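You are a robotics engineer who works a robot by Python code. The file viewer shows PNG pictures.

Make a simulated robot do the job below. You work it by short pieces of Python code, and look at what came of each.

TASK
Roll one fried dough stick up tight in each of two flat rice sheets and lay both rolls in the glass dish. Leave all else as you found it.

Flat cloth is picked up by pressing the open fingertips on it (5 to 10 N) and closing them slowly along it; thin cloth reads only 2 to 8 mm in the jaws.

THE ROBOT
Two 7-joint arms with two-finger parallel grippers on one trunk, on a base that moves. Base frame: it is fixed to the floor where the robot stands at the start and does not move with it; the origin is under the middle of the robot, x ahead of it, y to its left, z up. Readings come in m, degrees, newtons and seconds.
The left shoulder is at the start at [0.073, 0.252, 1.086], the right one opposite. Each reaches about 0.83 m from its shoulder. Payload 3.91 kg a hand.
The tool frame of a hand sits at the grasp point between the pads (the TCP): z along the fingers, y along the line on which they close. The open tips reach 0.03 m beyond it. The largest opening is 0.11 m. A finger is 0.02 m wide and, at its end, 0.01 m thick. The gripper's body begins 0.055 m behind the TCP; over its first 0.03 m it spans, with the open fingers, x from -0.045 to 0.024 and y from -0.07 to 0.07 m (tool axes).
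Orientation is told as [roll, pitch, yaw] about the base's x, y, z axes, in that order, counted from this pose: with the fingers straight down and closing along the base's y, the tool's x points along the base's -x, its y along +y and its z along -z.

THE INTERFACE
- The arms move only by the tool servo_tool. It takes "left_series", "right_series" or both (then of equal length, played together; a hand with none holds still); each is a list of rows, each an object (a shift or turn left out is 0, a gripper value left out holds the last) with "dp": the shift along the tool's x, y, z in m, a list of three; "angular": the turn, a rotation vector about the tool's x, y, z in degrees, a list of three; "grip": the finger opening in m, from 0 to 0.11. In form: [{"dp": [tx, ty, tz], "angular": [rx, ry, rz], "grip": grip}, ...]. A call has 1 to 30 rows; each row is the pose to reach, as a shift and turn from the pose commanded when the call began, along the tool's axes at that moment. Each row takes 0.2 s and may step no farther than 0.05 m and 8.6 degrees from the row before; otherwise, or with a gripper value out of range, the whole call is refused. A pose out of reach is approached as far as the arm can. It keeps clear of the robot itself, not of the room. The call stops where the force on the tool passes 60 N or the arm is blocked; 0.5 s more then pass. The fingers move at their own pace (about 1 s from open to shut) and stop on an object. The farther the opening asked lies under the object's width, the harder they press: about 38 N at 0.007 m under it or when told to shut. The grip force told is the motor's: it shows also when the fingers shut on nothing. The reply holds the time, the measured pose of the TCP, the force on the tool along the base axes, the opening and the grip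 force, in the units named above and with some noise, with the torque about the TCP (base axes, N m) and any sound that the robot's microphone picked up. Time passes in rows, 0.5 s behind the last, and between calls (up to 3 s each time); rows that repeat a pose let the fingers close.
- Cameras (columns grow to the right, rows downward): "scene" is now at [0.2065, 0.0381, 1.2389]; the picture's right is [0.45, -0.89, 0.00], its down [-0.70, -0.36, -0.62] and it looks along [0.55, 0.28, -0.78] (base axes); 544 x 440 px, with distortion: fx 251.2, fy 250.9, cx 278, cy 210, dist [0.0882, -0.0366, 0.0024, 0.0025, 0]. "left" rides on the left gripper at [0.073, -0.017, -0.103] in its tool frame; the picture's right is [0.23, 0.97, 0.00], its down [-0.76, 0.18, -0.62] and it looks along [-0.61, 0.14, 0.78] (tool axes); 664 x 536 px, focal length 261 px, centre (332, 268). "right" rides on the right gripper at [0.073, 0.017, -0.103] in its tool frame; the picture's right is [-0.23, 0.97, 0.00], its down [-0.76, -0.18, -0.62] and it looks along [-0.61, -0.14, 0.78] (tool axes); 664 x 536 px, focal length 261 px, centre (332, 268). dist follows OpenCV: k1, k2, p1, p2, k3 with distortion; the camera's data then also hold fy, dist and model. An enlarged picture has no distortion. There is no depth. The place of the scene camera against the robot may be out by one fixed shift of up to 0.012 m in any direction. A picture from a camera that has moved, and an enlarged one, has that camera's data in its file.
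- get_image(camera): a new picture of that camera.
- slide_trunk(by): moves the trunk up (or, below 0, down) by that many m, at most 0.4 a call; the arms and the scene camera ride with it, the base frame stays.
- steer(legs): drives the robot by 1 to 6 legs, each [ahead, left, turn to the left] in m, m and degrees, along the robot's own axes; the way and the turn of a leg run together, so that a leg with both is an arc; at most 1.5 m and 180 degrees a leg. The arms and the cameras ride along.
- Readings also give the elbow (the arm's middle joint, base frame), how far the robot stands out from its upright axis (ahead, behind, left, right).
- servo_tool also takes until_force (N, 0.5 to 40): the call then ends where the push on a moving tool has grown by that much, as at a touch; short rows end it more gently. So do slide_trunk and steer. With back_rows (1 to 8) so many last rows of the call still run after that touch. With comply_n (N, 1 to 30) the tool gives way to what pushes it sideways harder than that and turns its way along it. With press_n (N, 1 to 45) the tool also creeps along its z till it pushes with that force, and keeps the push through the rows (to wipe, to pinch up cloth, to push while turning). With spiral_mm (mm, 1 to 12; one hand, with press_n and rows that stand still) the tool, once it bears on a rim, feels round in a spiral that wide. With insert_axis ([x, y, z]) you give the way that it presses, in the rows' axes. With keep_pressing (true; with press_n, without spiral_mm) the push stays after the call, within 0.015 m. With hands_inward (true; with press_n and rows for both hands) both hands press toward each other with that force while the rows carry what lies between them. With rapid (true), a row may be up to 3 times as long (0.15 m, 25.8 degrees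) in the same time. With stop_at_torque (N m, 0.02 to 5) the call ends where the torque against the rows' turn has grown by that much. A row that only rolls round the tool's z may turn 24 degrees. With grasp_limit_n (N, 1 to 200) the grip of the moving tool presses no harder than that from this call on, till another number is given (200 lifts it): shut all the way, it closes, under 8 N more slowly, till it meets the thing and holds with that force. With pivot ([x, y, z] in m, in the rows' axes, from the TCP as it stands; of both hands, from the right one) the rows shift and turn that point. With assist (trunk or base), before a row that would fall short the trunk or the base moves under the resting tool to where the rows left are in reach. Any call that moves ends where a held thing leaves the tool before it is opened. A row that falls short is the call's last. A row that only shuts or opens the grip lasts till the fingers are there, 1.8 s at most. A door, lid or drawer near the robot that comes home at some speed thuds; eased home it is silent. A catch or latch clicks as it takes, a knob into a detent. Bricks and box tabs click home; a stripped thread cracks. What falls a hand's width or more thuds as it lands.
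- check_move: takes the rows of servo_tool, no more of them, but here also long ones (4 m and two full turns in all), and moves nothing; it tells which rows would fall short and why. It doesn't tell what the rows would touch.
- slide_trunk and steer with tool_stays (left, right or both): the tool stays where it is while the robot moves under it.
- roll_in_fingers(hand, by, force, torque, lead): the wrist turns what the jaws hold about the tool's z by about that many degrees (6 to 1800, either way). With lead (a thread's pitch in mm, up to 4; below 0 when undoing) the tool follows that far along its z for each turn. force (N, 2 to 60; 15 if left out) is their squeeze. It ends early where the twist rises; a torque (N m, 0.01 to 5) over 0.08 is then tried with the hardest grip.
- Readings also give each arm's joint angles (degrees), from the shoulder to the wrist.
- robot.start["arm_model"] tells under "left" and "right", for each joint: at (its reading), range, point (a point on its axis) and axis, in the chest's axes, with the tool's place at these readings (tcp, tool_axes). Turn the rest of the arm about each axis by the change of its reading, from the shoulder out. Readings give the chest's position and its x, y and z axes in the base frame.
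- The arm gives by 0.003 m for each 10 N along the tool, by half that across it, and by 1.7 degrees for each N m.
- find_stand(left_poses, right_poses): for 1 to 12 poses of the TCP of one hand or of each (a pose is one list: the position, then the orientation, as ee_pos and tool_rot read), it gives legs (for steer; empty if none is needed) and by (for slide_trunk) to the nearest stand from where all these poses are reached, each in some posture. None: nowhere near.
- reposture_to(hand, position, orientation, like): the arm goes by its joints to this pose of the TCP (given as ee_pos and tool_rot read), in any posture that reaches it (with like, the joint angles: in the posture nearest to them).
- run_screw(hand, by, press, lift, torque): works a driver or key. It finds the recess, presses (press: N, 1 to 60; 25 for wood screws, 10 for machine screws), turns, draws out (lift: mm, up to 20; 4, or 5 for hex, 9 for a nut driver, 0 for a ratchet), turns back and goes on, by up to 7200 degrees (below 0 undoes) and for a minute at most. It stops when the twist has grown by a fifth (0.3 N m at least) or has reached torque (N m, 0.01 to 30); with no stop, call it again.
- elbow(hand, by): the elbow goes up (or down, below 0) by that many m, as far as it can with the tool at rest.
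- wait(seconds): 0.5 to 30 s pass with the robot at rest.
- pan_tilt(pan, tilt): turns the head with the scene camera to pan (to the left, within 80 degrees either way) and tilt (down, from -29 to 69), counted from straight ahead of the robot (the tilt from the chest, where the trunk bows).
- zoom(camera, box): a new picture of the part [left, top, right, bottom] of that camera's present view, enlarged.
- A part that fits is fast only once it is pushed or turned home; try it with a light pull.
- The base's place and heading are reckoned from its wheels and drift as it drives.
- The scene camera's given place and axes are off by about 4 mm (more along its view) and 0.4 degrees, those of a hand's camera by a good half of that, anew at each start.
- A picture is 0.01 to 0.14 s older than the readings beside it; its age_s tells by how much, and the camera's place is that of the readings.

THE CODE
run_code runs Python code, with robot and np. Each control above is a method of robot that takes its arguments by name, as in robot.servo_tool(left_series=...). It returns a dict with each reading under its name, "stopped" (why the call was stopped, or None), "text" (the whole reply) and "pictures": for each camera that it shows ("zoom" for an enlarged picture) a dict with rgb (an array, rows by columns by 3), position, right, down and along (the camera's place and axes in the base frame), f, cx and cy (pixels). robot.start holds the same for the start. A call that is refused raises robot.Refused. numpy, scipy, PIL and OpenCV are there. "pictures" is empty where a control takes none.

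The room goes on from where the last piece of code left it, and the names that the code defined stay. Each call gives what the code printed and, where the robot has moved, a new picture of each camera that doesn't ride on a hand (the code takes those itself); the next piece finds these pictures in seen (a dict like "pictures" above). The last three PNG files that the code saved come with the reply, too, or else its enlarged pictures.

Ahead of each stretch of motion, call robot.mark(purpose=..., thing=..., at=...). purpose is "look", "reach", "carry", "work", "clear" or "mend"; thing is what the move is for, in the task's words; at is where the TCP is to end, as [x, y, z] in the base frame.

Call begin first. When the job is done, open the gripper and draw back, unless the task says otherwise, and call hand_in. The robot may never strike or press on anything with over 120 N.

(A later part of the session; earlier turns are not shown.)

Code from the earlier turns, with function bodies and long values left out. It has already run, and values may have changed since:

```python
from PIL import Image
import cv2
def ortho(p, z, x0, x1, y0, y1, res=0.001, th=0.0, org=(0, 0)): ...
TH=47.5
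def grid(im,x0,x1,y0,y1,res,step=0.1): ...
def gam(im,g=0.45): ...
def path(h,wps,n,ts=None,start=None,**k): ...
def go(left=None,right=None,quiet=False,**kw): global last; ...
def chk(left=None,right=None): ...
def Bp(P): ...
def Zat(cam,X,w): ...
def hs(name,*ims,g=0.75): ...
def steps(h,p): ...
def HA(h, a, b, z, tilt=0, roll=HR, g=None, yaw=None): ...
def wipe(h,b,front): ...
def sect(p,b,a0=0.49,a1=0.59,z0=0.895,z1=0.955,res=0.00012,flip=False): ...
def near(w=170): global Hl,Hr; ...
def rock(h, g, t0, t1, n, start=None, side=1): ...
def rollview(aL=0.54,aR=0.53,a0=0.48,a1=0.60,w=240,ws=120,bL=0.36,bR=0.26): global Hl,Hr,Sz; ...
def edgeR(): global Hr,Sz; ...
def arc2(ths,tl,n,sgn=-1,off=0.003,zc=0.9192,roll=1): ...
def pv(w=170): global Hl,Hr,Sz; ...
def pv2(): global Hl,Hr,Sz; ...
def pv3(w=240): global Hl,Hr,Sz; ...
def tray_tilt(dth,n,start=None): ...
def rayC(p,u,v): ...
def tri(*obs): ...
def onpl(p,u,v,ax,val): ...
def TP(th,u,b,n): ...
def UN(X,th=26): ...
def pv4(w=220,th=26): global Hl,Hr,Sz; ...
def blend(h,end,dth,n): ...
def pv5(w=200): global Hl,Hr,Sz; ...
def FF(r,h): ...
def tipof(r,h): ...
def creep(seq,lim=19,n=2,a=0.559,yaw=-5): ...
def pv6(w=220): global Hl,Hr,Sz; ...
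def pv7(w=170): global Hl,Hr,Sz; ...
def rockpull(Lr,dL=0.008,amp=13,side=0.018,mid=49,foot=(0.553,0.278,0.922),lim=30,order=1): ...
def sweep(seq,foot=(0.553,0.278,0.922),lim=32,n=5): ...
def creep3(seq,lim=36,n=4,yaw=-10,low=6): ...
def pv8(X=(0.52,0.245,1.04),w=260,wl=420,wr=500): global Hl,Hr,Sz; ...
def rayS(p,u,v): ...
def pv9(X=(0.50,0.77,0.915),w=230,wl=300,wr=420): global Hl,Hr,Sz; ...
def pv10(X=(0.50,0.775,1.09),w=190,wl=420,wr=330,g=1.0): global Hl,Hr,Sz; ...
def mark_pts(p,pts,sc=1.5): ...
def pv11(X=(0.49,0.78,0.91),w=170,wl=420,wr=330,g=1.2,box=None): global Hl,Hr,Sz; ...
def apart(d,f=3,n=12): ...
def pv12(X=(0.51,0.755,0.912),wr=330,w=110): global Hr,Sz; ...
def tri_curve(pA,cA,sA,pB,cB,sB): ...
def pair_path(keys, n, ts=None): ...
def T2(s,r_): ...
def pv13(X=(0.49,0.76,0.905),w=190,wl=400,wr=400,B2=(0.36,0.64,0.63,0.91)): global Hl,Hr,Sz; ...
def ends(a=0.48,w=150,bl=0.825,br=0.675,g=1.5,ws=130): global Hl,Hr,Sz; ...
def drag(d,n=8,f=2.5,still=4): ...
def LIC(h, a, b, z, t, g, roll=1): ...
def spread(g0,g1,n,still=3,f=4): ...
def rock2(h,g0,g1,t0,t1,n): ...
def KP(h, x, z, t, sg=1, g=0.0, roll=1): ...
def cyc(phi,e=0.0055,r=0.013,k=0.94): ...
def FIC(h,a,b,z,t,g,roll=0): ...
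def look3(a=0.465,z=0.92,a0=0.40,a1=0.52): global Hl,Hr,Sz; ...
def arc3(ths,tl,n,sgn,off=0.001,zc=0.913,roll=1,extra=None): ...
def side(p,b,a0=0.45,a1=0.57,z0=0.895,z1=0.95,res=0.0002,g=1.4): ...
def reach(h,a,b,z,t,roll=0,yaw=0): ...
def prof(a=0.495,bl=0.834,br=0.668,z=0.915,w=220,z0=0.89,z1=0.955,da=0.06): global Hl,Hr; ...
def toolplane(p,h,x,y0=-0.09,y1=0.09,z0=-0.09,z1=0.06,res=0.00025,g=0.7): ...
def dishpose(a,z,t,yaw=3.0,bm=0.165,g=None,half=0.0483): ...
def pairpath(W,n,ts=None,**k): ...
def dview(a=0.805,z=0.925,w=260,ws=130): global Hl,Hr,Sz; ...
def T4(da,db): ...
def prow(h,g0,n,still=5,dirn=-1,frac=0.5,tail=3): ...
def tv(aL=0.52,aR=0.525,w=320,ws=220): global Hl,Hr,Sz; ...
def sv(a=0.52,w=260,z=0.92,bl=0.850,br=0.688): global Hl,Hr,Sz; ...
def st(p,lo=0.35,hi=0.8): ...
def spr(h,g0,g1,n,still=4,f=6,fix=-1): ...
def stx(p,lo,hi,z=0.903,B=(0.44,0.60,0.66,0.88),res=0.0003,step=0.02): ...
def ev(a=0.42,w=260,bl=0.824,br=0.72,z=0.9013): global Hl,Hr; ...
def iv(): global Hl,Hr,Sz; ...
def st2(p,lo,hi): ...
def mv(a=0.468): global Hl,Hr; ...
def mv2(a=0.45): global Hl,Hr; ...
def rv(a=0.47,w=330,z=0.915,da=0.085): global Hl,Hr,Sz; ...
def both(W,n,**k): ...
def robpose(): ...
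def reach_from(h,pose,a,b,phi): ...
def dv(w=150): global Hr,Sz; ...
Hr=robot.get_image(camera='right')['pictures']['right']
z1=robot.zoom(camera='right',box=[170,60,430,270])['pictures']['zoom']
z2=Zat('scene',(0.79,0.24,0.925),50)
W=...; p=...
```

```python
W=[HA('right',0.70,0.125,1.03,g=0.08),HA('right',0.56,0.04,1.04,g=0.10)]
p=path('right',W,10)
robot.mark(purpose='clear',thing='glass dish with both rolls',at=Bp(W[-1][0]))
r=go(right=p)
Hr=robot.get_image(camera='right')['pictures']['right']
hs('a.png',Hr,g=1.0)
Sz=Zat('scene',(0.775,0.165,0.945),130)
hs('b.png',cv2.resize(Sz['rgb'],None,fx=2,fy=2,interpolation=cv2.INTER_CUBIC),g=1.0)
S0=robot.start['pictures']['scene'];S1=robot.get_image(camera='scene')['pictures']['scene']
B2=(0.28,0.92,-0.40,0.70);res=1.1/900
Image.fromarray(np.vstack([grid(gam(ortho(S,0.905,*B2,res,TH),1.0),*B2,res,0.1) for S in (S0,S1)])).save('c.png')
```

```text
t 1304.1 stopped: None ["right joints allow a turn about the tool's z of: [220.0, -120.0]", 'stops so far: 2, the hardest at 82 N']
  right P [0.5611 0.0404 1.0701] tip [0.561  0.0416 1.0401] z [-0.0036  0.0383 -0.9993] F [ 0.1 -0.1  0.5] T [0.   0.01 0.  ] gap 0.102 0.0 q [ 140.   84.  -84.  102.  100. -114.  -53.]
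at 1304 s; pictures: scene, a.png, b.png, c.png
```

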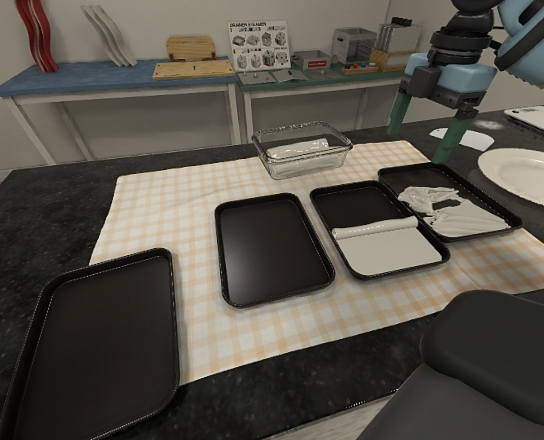

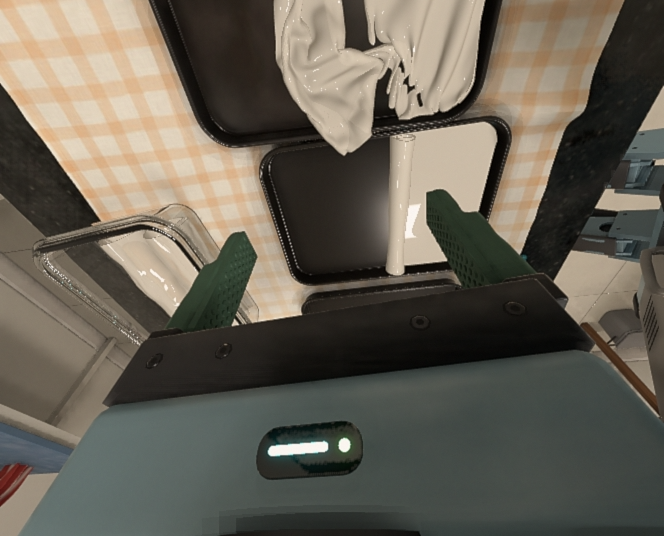

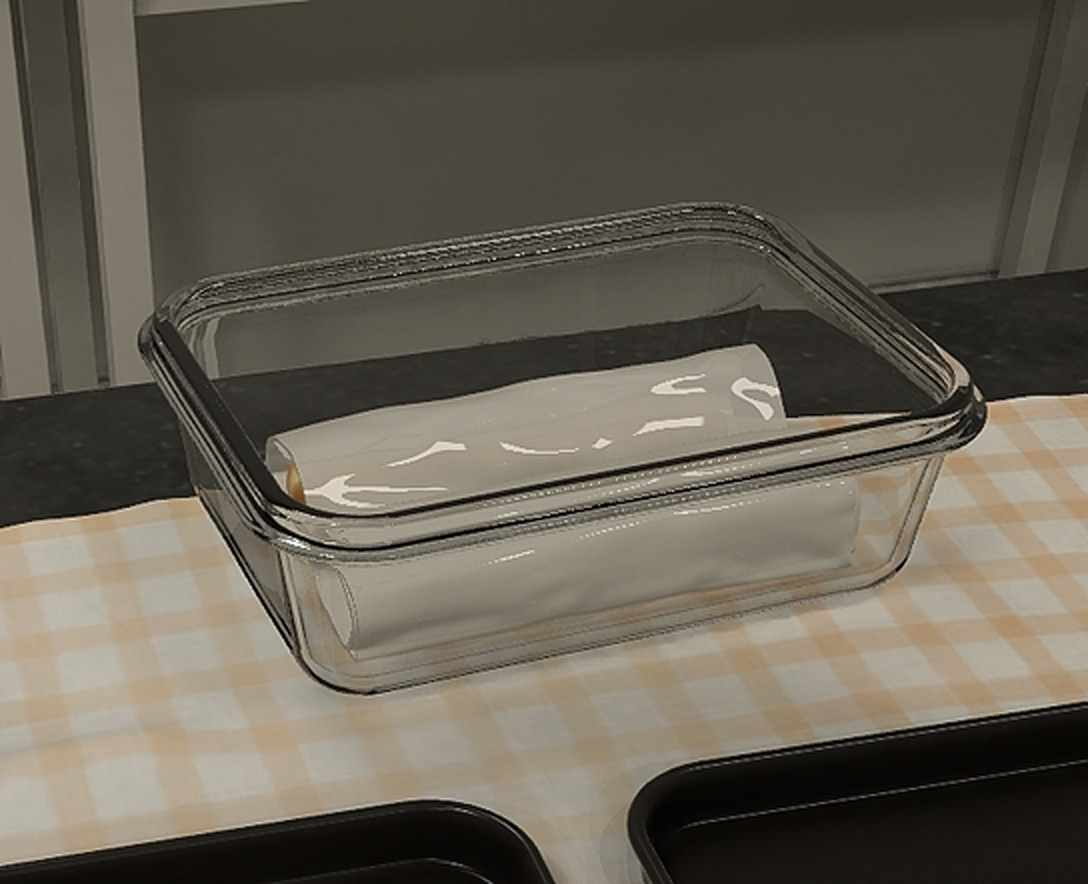

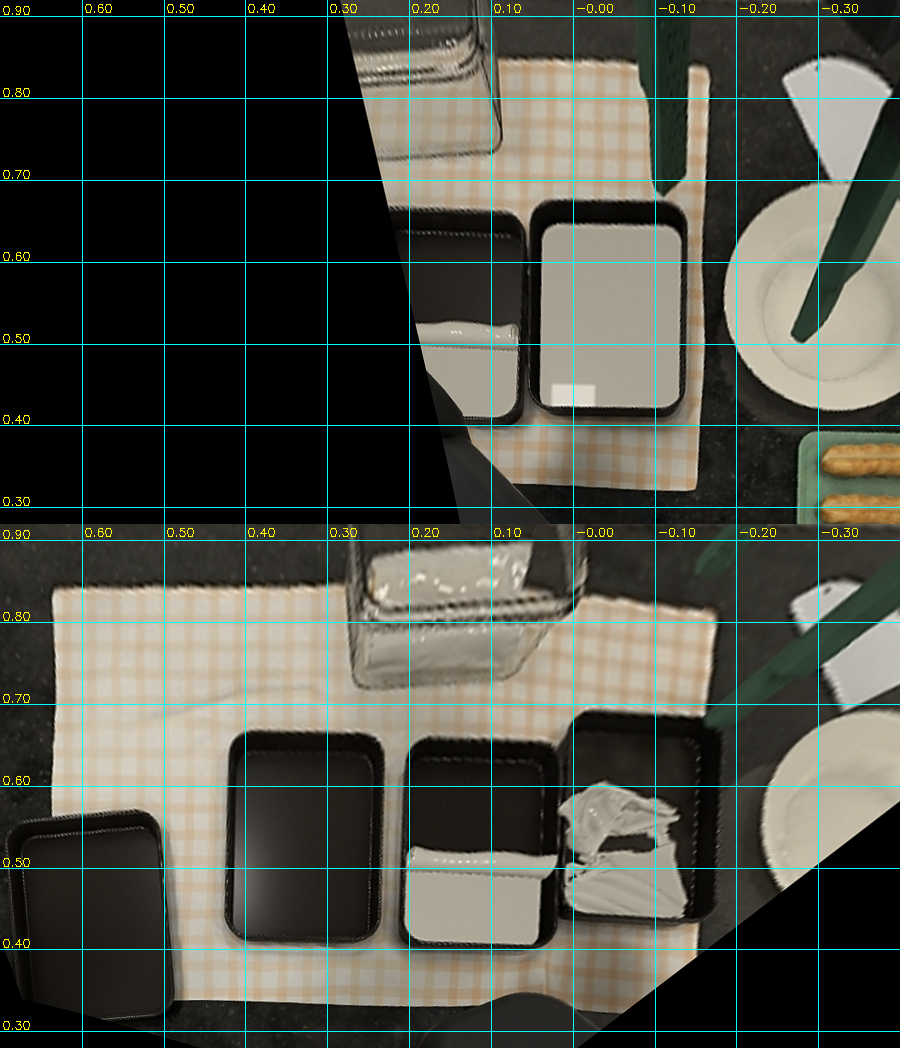

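Request:
hand_in()

```text
Handed in.
```

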